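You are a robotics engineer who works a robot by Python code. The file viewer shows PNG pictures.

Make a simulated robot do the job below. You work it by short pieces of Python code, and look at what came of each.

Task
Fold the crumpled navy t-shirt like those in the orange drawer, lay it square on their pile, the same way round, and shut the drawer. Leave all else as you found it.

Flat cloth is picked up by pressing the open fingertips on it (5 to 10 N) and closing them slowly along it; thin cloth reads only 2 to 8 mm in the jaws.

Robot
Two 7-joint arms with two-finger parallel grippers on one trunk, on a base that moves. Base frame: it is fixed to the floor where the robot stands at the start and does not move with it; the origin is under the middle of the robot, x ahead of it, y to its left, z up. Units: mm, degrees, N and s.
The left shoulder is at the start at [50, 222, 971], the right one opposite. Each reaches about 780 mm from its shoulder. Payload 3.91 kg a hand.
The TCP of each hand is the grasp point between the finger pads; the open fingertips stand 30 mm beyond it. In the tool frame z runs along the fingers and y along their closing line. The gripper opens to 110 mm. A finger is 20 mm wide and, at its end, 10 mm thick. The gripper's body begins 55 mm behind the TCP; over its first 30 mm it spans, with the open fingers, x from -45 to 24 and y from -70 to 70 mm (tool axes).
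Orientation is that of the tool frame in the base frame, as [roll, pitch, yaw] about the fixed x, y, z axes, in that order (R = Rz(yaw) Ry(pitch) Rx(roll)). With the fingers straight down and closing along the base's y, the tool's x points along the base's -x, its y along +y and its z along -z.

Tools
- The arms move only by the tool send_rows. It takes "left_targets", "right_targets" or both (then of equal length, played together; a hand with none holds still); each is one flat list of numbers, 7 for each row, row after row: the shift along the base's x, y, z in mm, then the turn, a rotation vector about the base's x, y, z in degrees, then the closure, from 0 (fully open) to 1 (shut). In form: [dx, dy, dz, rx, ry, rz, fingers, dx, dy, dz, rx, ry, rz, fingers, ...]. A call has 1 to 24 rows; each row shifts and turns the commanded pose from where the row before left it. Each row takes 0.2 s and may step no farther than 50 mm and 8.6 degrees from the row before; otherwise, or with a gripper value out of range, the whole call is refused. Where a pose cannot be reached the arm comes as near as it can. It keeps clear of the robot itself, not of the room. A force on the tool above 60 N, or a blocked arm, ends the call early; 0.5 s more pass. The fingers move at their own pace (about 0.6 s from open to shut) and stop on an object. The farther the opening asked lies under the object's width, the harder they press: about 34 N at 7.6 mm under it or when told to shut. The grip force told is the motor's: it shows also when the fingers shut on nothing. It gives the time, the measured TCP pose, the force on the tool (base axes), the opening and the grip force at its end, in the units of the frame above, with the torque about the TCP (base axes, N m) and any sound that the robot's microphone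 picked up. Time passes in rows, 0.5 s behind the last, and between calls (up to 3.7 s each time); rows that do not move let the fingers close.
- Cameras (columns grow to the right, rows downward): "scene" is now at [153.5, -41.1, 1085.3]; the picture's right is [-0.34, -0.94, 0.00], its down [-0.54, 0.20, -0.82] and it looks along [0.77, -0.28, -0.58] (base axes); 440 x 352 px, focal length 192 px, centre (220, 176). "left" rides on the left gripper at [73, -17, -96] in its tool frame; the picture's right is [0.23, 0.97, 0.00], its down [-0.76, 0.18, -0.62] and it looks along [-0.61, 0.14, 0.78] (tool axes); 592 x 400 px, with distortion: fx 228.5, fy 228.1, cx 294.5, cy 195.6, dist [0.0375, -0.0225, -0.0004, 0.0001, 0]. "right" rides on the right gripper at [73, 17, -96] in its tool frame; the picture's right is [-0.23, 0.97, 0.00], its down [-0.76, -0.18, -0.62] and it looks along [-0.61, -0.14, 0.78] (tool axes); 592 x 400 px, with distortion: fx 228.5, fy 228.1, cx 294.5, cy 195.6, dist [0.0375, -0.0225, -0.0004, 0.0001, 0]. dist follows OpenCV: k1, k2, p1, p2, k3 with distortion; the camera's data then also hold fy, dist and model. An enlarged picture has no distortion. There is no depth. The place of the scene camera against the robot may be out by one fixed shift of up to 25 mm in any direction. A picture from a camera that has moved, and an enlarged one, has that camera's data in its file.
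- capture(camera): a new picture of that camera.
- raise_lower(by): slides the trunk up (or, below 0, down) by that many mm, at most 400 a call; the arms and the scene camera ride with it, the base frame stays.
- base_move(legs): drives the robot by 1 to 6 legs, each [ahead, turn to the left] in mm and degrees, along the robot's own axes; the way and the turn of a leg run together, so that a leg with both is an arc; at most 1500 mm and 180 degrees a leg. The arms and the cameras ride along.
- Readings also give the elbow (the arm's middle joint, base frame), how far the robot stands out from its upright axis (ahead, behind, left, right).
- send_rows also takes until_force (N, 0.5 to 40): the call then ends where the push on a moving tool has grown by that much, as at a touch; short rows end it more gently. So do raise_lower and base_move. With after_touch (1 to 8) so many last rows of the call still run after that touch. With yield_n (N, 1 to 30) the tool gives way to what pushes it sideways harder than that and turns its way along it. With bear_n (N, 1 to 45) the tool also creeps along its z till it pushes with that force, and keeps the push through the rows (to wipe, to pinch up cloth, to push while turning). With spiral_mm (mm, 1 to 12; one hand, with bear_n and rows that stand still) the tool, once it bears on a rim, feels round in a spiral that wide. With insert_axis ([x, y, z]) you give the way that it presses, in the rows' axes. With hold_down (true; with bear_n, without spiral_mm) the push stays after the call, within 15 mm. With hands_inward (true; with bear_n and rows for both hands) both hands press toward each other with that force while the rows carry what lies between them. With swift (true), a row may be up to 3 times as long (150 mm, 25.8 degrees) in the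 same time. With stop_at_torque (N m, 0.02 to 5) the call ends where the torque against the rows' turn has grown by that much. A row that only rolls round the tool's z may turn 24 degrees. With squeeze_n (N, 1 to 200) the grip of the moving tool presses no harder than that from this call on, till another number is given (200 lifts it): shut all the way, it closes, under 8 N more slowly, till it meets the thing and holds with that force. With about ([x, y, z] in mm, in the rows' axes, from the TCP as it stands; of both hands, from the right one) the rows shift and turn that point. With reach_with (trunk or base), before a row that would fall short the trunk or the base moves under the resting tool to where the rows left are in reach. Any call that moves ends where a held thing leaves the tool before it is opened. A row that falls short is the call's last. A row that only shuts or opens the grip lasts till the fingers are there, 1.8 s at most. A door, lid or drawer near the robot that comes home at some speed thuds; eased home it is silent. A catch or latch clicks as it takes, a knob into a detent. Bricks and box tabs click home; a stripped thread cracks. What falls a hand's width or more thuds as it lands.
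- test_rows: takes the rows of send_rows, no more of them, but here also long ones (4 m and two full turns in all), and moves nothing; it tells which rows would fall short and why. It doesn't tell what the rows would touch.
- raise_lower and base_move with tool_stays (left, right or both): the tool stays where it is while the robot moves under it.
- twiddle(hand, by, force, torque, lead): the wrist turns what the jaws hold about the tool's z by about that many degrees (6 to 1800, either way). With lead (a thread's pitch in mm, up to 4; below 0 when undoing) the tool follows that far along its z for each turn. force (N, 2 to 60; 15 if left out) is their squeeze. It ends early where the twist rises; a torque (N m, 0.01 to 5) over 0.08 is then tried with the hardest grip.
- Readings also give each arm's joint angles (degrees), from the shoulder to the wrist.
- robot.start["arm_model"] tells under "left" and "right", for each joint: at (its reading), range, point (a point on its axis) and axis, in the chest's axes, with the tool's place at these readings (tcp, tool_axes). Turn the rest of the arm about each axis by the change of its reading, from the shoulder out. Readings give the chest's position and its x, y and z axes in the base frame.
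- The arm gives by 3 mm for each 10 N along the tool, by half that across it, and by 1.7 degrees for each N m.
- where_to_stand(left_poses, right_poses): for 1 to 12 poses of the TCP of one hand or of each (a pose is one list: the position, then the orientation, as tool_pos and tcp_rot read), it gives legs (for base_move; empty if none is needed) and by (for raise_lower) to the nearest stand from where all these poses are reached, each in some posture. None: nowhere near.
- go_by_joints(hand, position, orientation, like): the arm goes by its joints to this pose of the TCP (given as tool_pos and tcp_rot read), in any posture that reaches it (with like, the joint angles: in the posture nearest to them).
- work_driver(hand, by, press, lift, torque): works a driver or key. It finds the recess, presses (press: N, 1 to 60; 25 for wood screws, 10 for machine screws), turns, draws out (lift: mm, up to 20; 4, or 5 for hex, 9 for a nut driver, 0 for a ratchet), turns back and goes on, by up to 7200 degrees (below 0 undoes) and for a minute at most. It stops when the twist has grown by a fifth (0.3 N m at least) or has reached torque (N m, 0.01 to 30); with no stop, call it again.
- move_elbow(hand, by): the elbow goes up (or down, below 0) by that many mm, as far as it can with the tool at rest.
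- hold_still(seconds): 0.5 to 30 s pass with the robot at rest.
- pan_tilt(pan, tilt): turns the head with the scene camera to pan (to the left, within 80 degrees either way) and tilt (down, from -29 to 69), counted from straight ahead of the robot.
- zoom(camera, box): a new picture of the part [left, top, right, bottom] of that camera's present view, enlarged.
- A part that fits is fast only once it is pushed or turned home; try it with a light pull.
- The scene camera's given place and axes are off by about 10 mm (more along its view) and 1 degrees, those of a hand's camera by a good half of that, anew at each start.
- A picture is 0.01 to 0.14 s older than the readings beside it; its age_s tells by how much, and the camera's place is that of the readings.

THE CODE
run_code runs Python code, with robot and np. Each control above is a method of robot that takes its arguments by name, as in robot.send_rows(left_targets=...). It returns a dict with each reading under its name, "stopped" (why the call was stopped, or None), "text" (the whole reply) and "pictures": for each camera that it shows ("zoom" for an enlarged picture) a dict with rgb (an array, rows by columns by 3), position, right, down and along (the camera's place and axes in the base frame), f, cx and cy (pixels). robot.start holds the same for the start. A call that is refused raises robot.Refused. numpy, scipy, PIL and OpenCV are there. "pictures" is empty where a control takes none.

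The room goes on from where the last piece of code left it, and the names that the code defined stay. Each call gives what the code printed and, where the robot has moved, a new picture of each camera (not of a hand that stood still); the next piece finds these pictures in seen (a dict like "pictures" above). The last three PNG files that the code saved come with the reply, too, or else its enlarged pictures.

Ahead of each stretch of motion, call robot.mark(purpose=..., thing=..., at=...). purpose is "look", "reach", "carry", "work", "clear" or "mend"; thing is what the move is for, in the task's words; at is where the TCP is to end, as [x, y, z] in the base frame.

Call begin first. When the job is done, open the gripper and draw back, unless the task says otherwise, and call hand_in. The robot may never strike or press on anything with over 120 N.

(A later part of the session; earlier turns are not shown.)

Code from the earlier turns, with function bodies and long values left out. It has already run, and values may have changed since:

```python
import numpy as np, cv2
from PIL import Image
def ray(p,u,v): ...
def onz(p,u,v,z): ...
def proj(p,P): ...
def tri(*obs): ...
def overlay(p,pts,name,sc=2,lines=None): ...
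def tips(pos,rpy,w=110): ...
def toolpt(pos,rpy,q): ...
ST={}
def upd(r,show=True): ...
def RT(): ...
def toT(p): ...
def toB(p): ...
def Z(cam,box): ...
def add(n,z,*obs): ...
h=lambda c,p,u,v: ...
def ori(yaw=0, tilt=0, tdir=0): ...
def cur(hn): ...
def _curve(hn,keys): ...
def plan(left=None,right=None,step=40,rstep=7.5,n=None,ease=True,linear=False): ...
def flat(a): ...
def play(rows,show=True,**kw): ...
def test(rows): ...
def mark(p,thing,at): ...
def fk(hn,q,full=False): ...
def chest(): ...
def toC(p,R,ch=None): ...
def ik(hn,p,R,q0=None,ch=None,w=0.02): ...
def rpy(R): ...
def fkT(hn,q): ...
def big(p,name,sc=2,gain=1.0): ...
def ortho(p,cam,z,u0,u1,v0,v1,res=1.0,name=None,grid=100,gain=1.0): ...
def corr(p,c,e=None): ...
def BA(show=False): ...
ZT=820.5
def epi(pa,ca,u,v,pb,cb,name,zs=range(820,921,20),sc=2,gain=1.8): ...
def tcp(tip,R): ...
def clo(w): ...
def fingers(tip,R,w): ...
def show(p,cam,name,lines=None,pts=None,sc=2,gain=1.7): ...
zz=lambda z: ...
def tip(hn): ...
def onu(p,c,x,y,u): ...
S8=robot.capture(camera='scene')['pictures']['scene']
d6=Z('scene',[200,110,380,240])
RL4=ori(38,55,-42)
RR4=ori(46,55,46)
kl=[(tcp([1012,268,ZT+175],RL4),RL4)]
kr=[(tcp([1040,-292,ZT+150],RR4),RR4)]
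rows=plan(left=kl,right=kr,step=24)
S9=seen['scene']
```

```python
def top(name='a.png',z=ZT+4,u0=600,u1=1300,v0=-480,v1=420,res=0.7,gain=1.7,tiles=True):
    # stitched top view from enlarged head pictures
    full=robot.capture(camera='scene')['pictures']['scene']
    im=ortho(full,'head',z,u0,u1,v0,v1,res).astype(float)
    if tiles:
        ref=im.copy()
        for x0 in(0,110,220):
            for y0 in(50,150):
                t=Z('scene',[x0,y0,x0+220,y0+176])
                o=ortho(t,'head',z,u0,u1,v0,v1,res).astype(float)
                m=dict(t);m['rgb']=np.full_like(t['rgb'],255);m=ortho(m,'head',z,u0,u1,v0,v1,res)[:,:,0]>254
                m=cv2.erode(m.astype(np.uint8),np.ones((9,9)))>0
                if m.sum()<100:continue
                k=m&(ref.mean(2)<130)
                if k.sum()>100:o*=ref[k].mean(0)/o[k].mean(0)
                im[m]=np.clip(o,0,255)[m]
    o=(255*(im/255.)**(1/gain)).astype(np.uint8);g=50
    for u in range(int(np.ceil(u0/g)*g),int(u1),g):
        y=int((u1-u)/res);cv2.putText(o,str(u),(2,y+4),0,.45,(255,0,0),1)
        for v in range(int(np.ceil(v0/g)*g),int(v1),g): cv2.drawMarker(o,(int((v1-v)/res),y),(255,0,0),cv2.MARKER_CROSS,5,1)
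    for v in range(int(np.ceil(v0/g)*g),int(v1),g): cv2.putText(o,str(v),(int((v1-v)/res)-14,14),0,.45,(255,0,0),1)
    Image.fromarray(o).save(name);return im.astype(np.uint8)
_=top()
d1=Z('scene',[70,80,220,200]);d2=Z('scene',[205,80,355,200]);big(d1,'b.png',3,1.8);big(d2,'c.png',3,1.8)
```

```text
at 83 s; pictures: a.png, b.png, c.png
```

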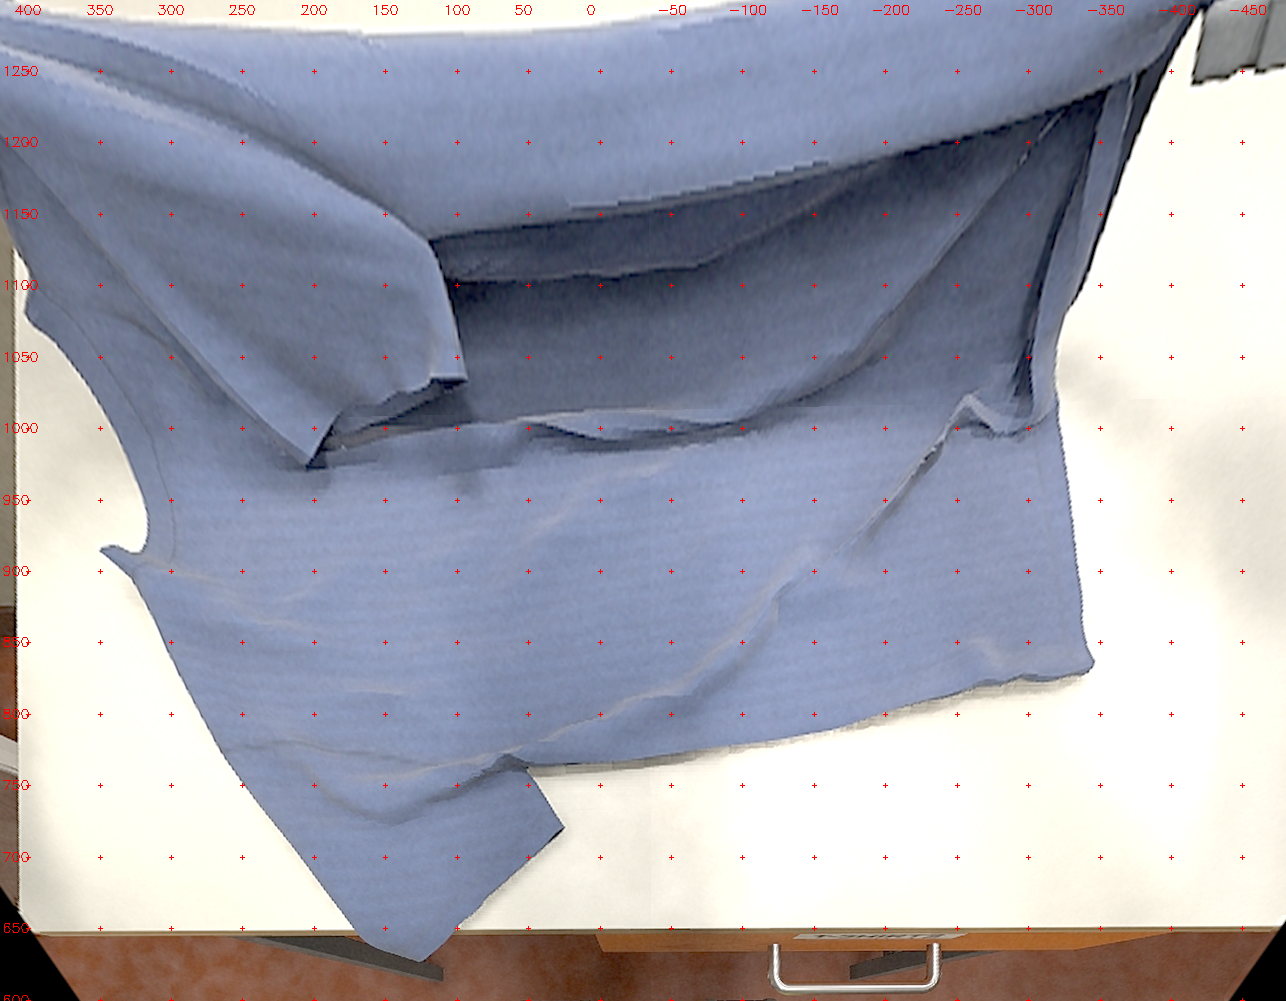

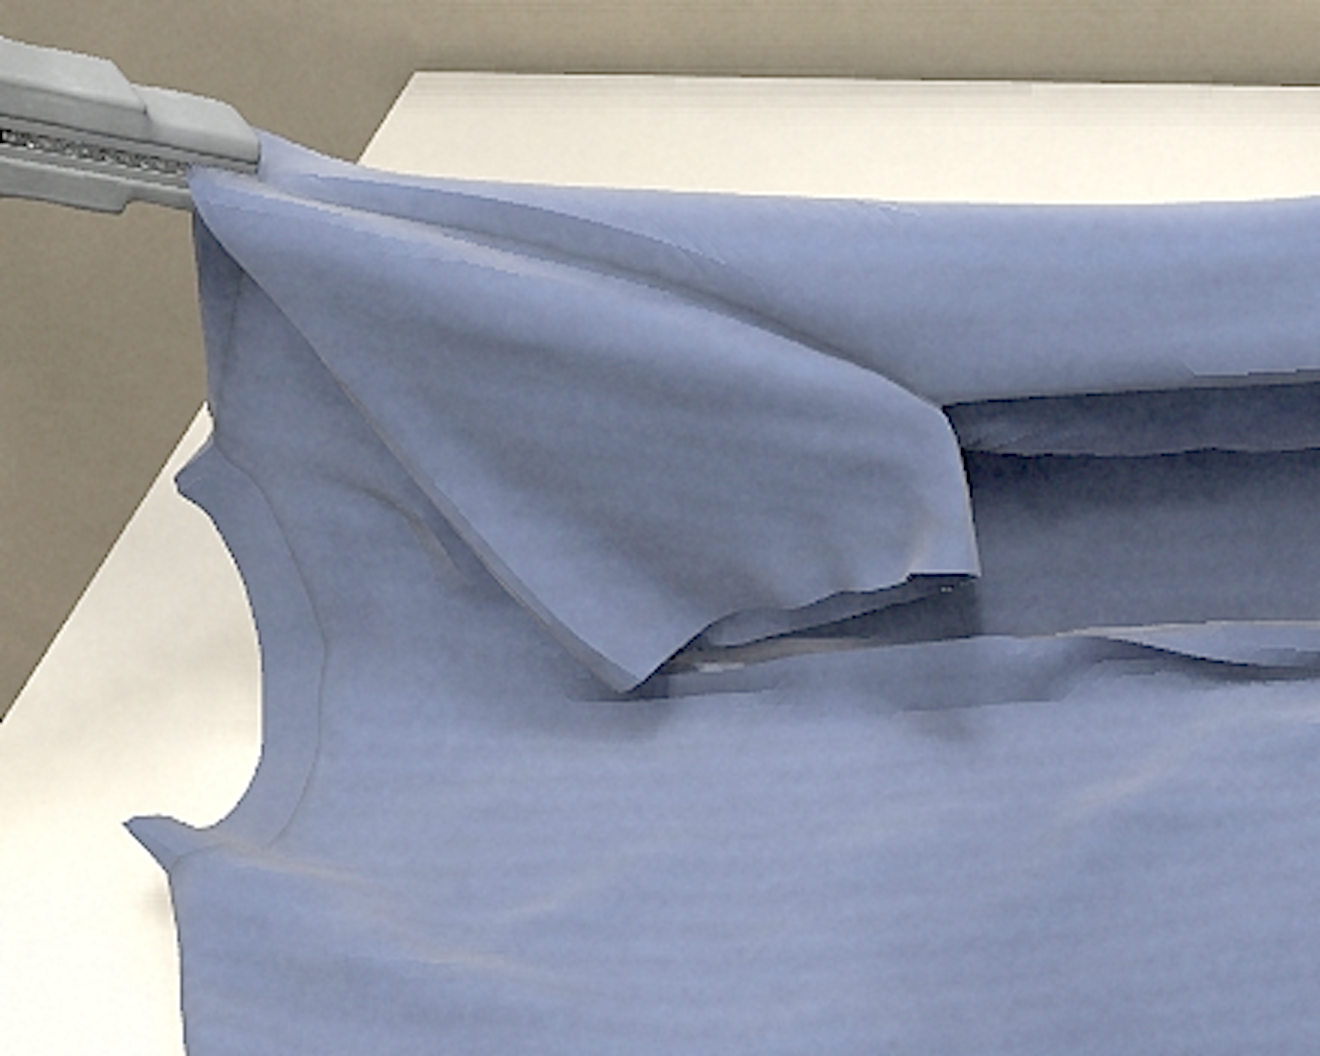

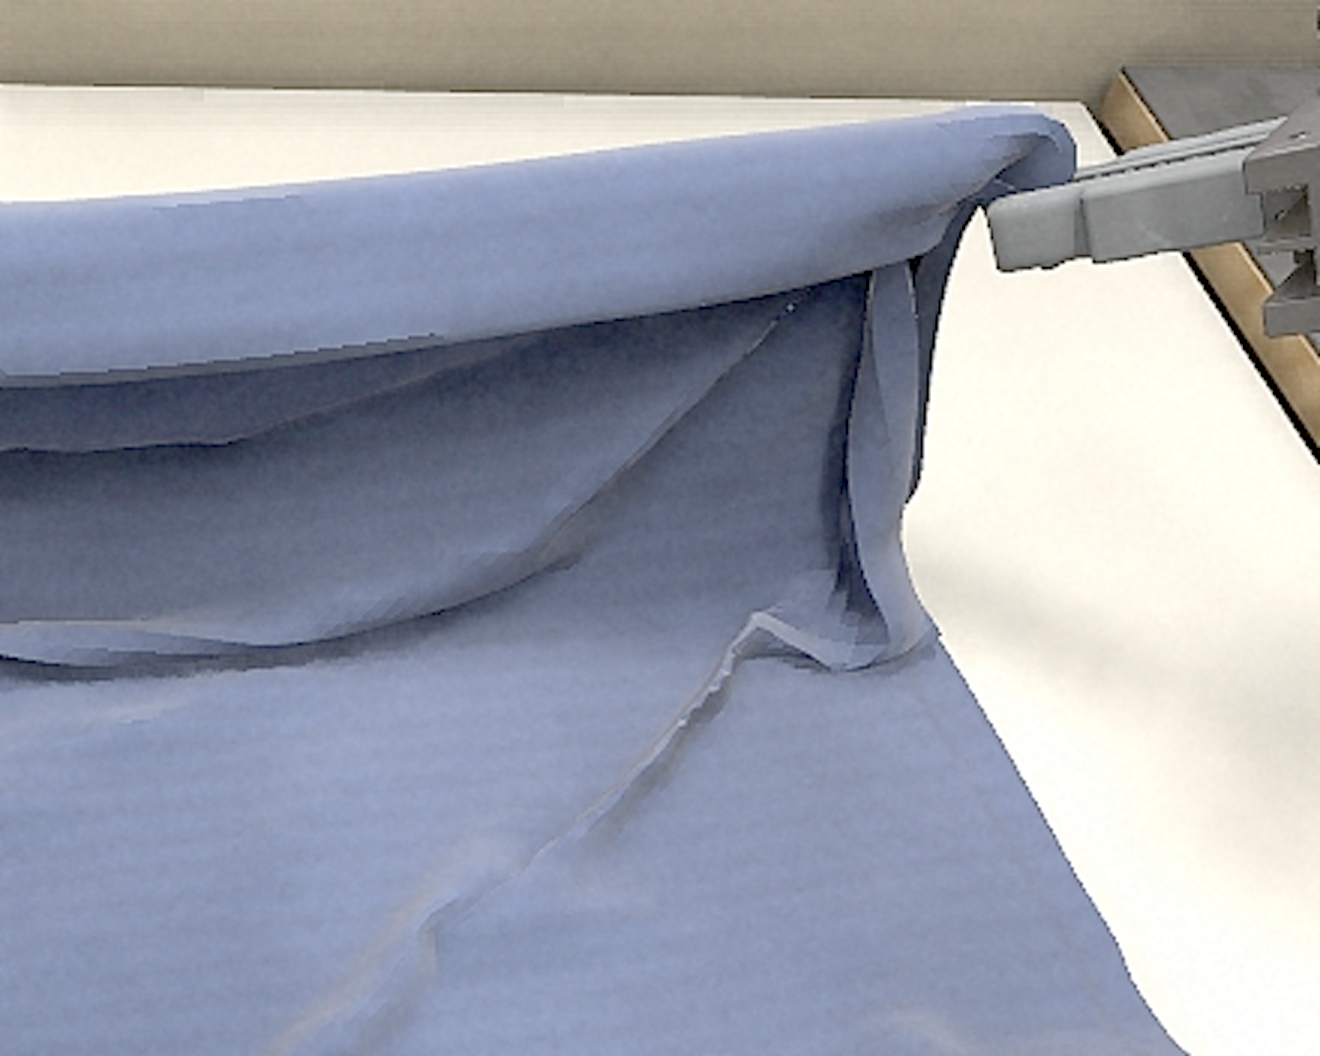

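```python
RL5=ori(35,50,-35);RR5=ori(36,54,36)
kl=[(tcp([1130,286,ZT+95],RL5),RL5)];kr=[(tcp([1168,-288,ZT+75],RR5),RR5)]
rows=plan(left=kl,right=kr,step=20);test(rows)
mark('work','navy t-shirt: fold the far side over',kl[0][0])
r=play(rows)
_=top()
d1=Z('scene',[70,80,220,200]);d2=Z('scene',[205,80,355,200]);big(d1,'b.png',2,1.8);big(d2,'c.png',2,1.8)
```

```text
9 rows: every row is in reach
t=85.3 stop=None
 left: T[1110.1  299.8  934.7] rot[-132.0, 14.9, -149.4] F[0.6, -3.1, 1.5] w2.5 g33.9 q[51.0, 28.6, -11.3, 50.1, 63.7, -66.2, 20.2]
 right: T[1147.9 -302.9  912.9] rot[179.9, 54.4, -155.0] F[-1.3, -0.2, 0.3] w4.4 g33.7 q[54.2, 20.4, -15.5, 41.0, 65.6, -55.4, -53.7]
 chest [430.1, -125.8, 1171.6] xyh [430.7, -127.2, -11.0]
  ["left joints allow a turn about the tool's z of: [190.0, -160.0]", "right joints allow a turn about the tool's z of: [240.0, -120.0]"]
at 86 s; pictures: scene, right, left, a.png, b.png, c.png
```

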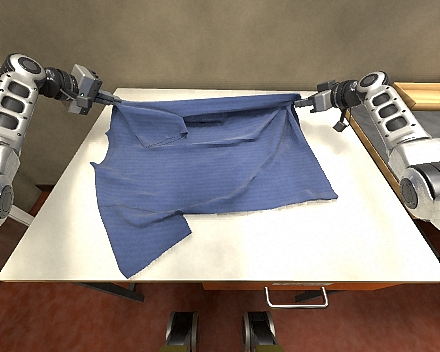

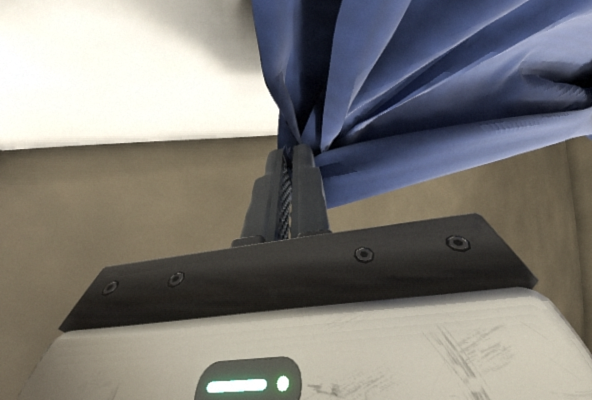

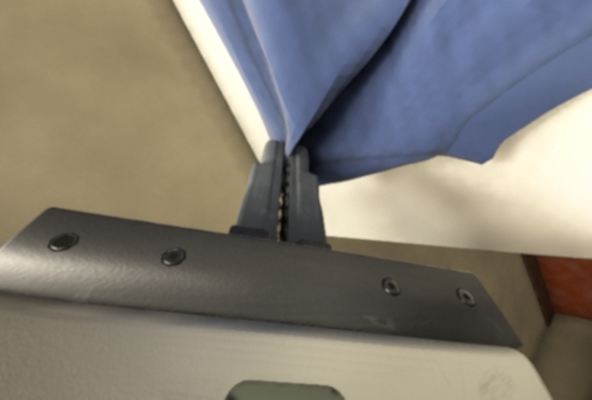

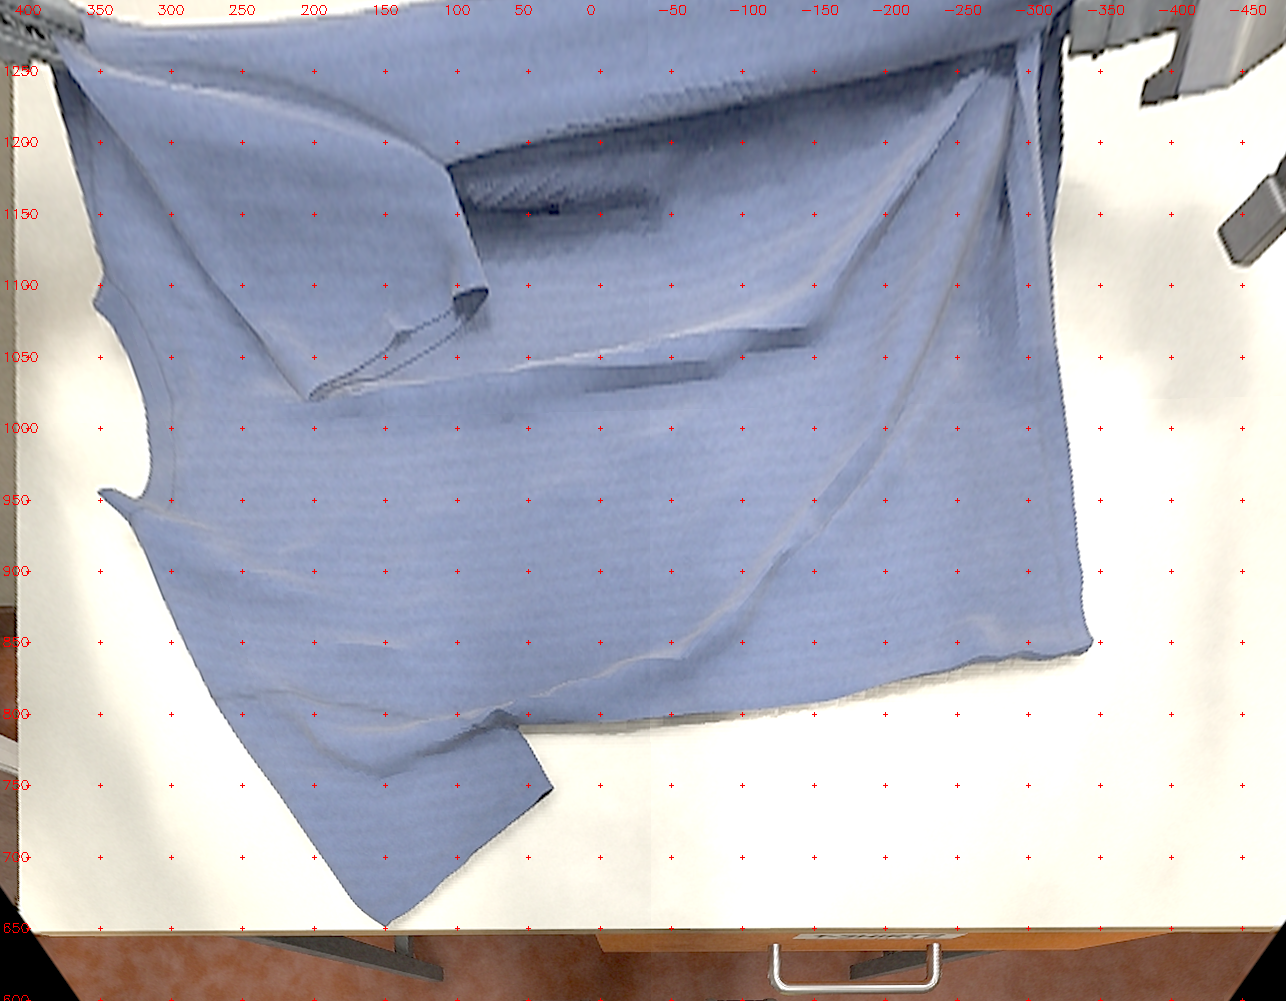

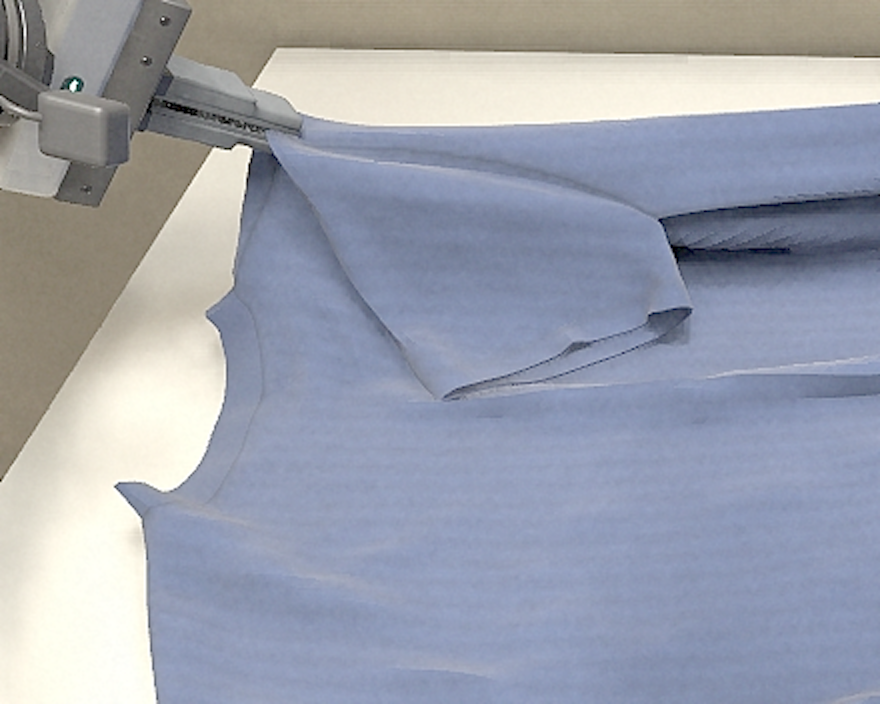

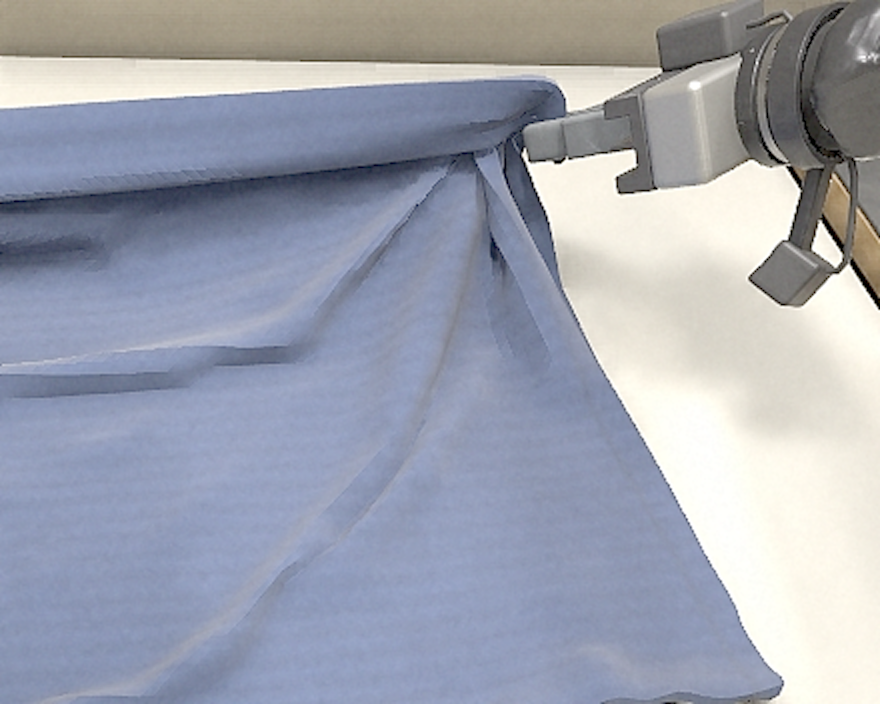

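```python
L9=robot.capture(camera='left')['pictures']['left'];l1=Z('left',[270,20,592,240]);r1=Z('right',[220,0,592,250])
X,e=tri((corr(d1,'head'),207/2,313/2),(corr(L9,'left'),484,163));print(toT(X),e,tip('left'),tip('right'))
epi(d1,'head',[207/2,234/2,443/2],[313/2,291/2,399/2],l1,'left','a.png',zs=range(820,901,20))
big(r1,'b.png',2,1.8)
```

```text
[1067.7  340.   841.1] [0.3, 0.3] [1128.8  286.7  915.3] [1167.5 -288.5  895.4]
at 86 s; pictures: a.png, b.png
```

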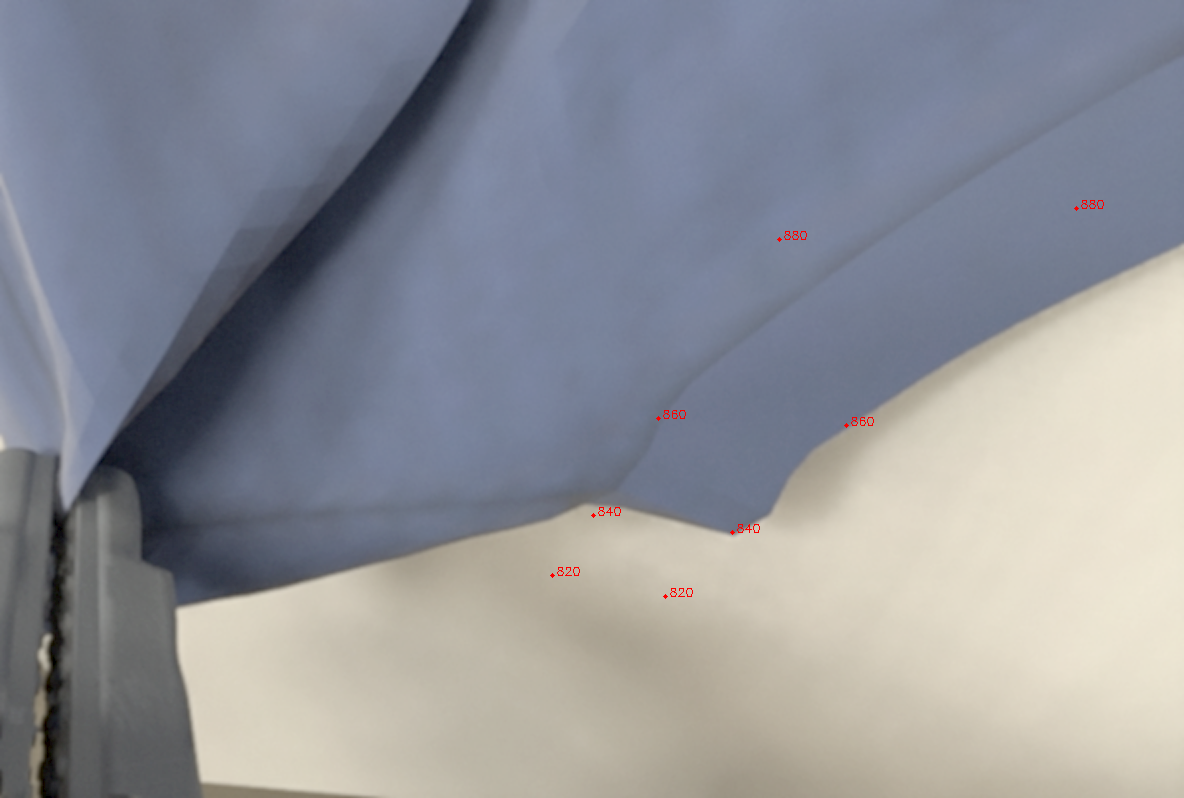

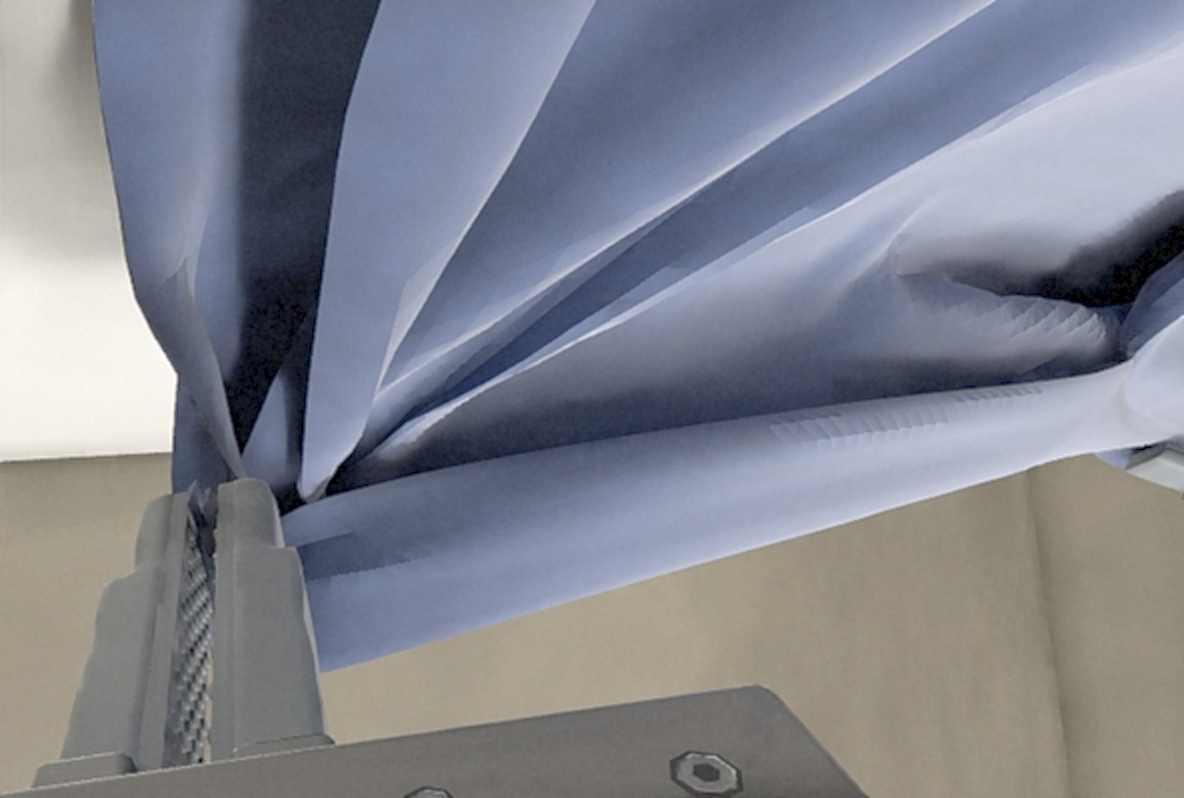

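```python
RL6=ori(35,45,-27);RR6=ori(25,53,25)
tl=np.array([1128,290,ZT+25]);tr=np.array([1186,-288,ZT+30])
rows=plan(left=[(tcp(tl,RL6),RL6)],right=[(tcp(tr,RR6),RR6)],step=14);test(rows)
mark('work','navy t-shirt: fold the far side over',tcp(tl,RL6))
r=play(rows,show=False)
s_=Z('scene',[80,70,340,200]);big(s_,'b.png',3,1.8)
outL=tcp(tl,RL6)+np.array([-45,65,70]);outR=tcp(tr,RR6)+np.array([-55,-55,70])
mark('clear','navy t-shirt',outL)
r=play({'left':np.array([[0,0,0,0,0,0,clo(26)]]),'right':np.array([[0,0,0,0,0,0,clo(40)]])},show=False)
r=play(plan(left=[(tcp(tl,RL6)+np.array([-22,30,22]),RL6),(outL,RL6)],right=[(tcp(tr,RR6)+np.array([-25,-25,20]),RR6),(outR,RR6)],step=18))
_=top()
```

```text
6 rows: every row is in reach
t=90.7 stop=None
 left: T[1063.2  365.1  937.4] rot[-138.6, 19.5, -148.9] F[-1.4, -1.9, 0.2] w25.4 g0.0 q[42.3, 37.9, -8.7, 63.3, 62.2, -69.5, 23.3]
 right: T[1108.7 -353.2  938.2] rot[-179.9, 53.0, -166.3] F[-1.2, -1.3, -1.5] w40.5 g0.0 q[42.6, 29.9, -14.1, 66.3, 56.3, -57.3, -29.1]
 chest [430.2, -125.8, 1171.6] xyh [430.7, -127.2, -11.0]
  ["left joints allow a turn about the tool's z of: [200.0, -210.0]", "right joints allow a turn about the tool's z of: [280.0, -150.0]"]
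at 91 s; pictures: scene, right, left, b.png, a.png
```

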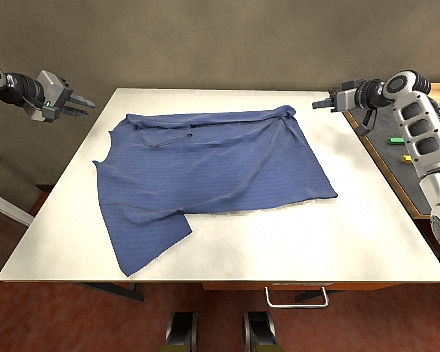

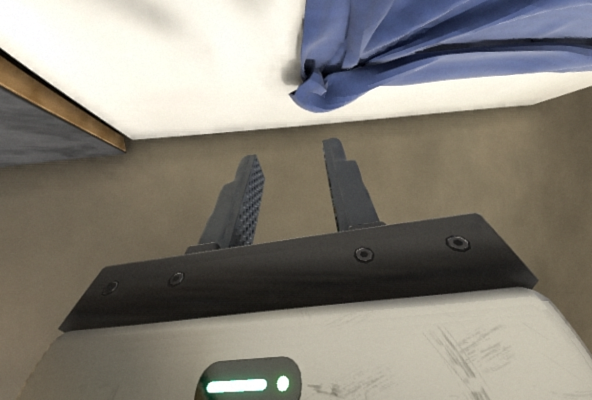

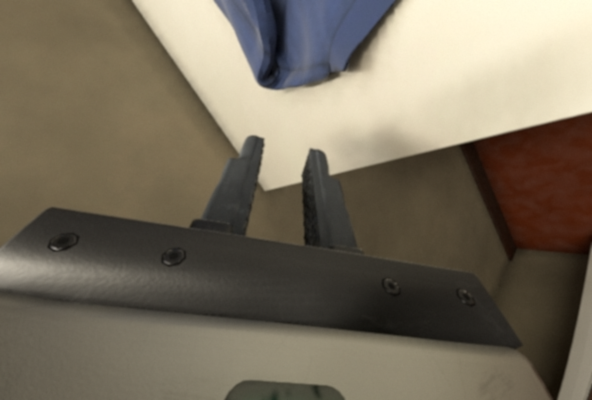

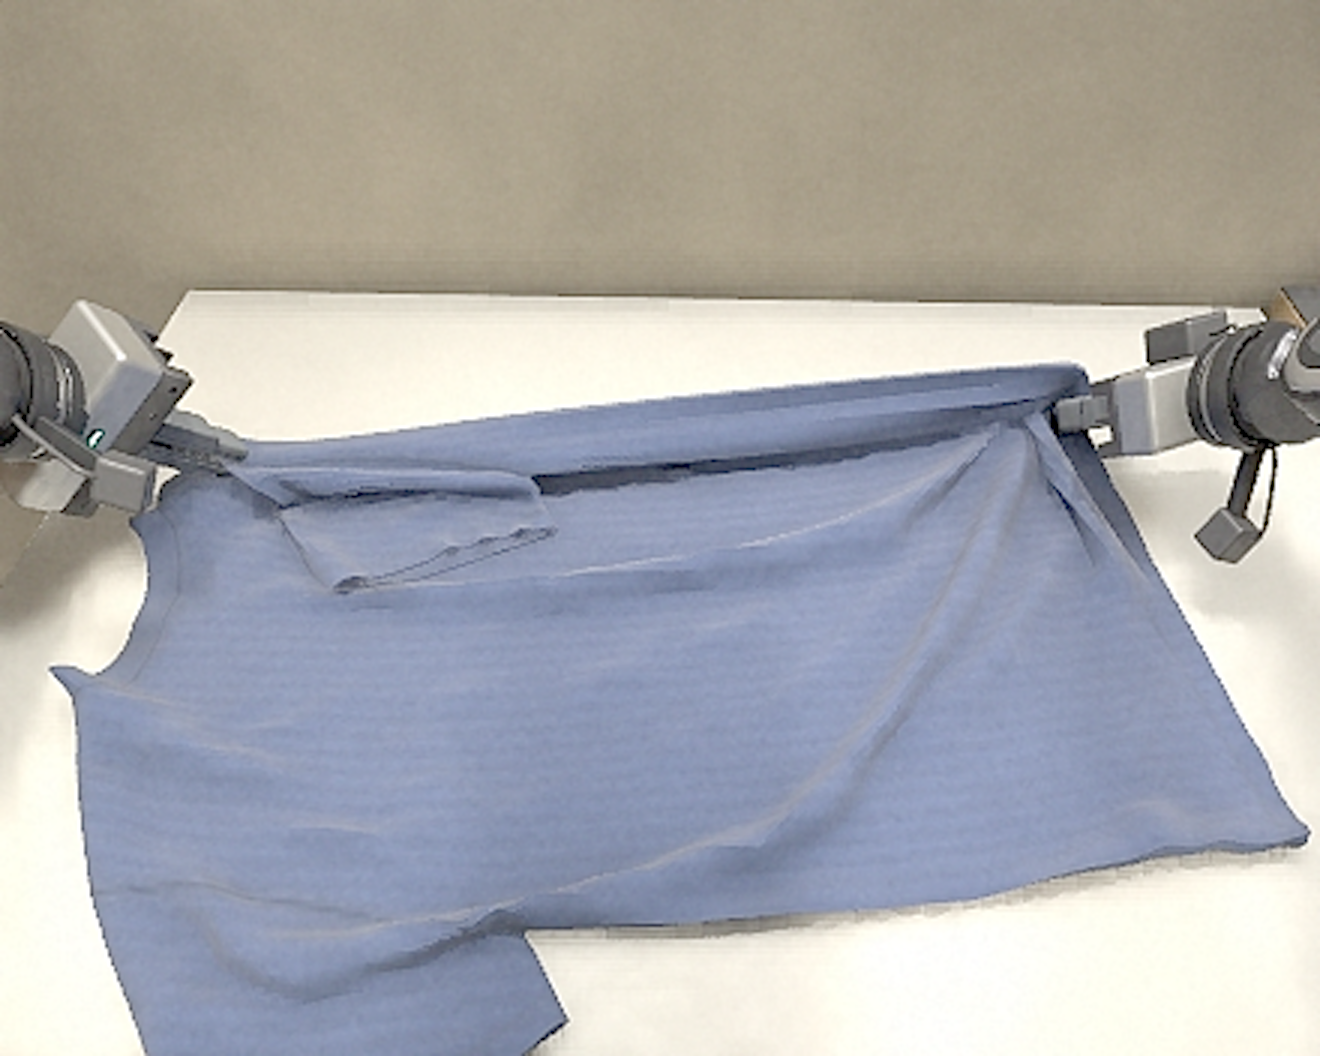

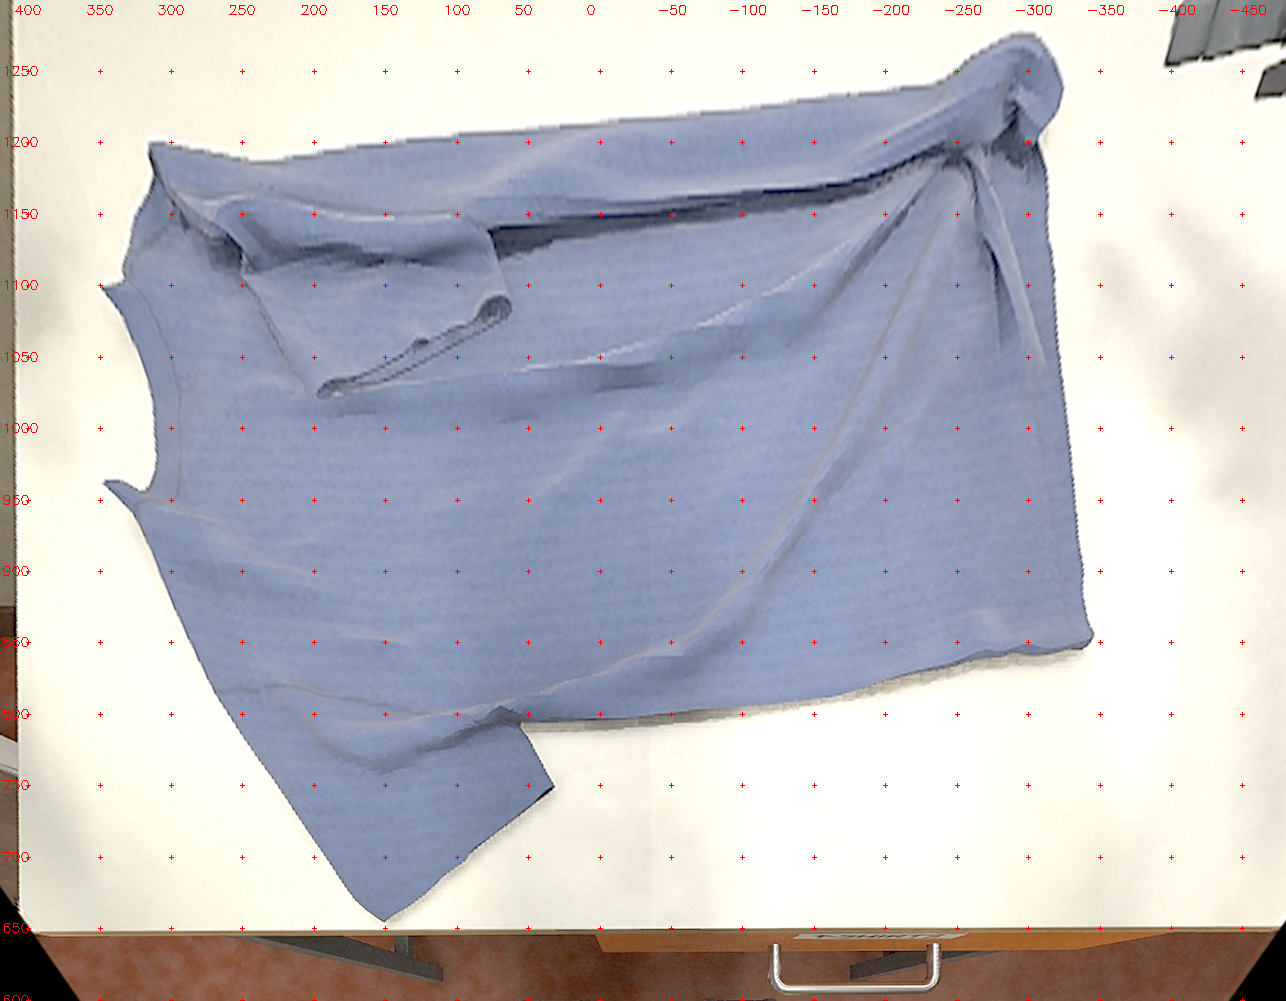

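```python
r1=Z('right',[260,20,420,128]);l1=Z('left',[200,0,400,135]);s1=Z('scene',[245,90,318,148])
big(r1,'a.png',2,1.9);big(l1,'b.png',2,1.9);big(s1,'c.png',3,1.9)
print(toT(corr(r1,'right')['position']))
```

```text
[ 992.1 -386.5  940. ]
at 91 s; pictures: a.png, b.png, c.png
```

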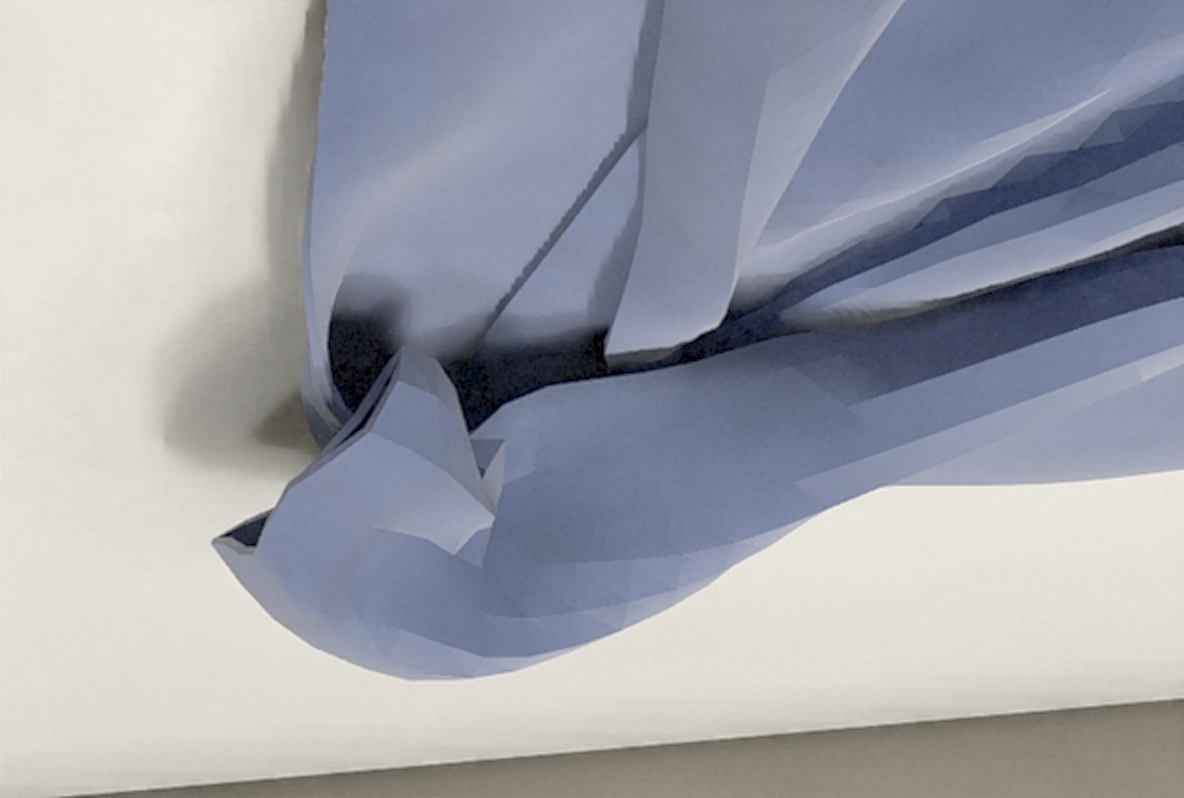

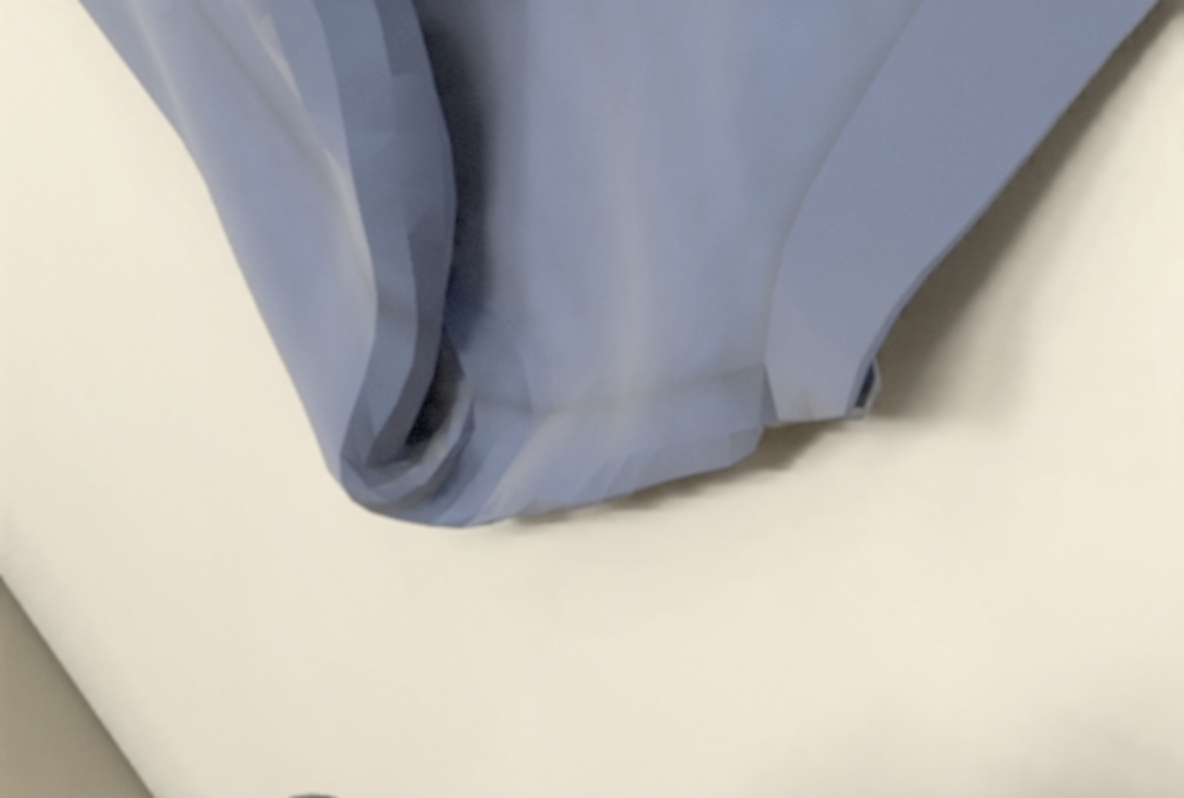

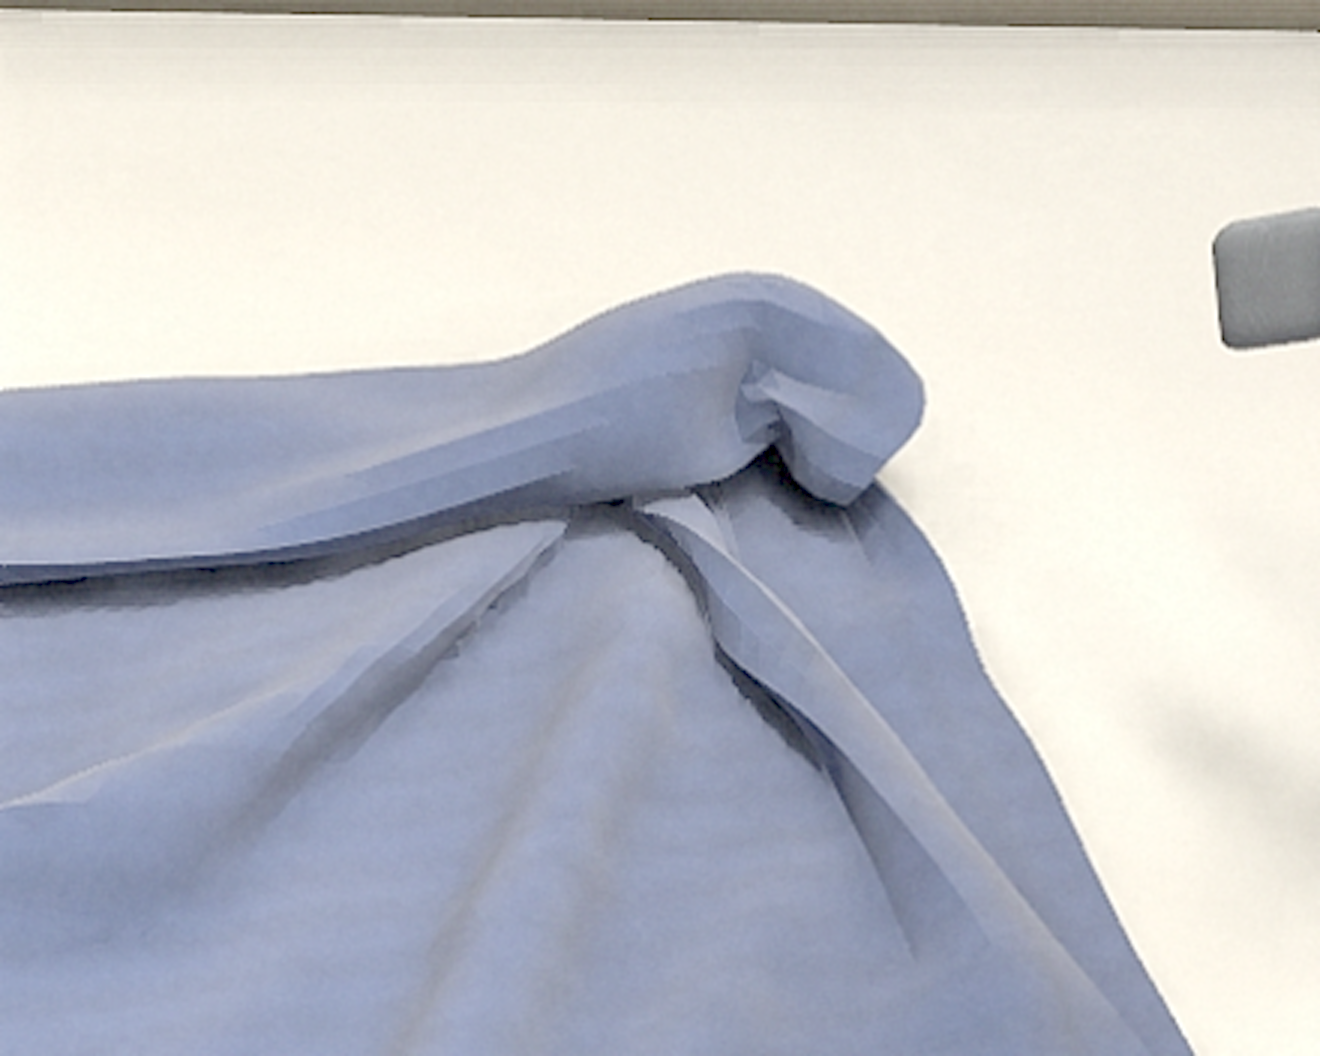

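```python
epi(r1,'right',np.array([215,402,330,420,650,495])/2,np.array([541,349,440,680,362,520])/2,s1,'head','a.png',zs=range(820,881,10),sc=3)
s2=Z('scene',[125,100,205,164]);big(s2,'b.png',3,2)
```

```text
at 91 s; pictures: a.png, b.png
```

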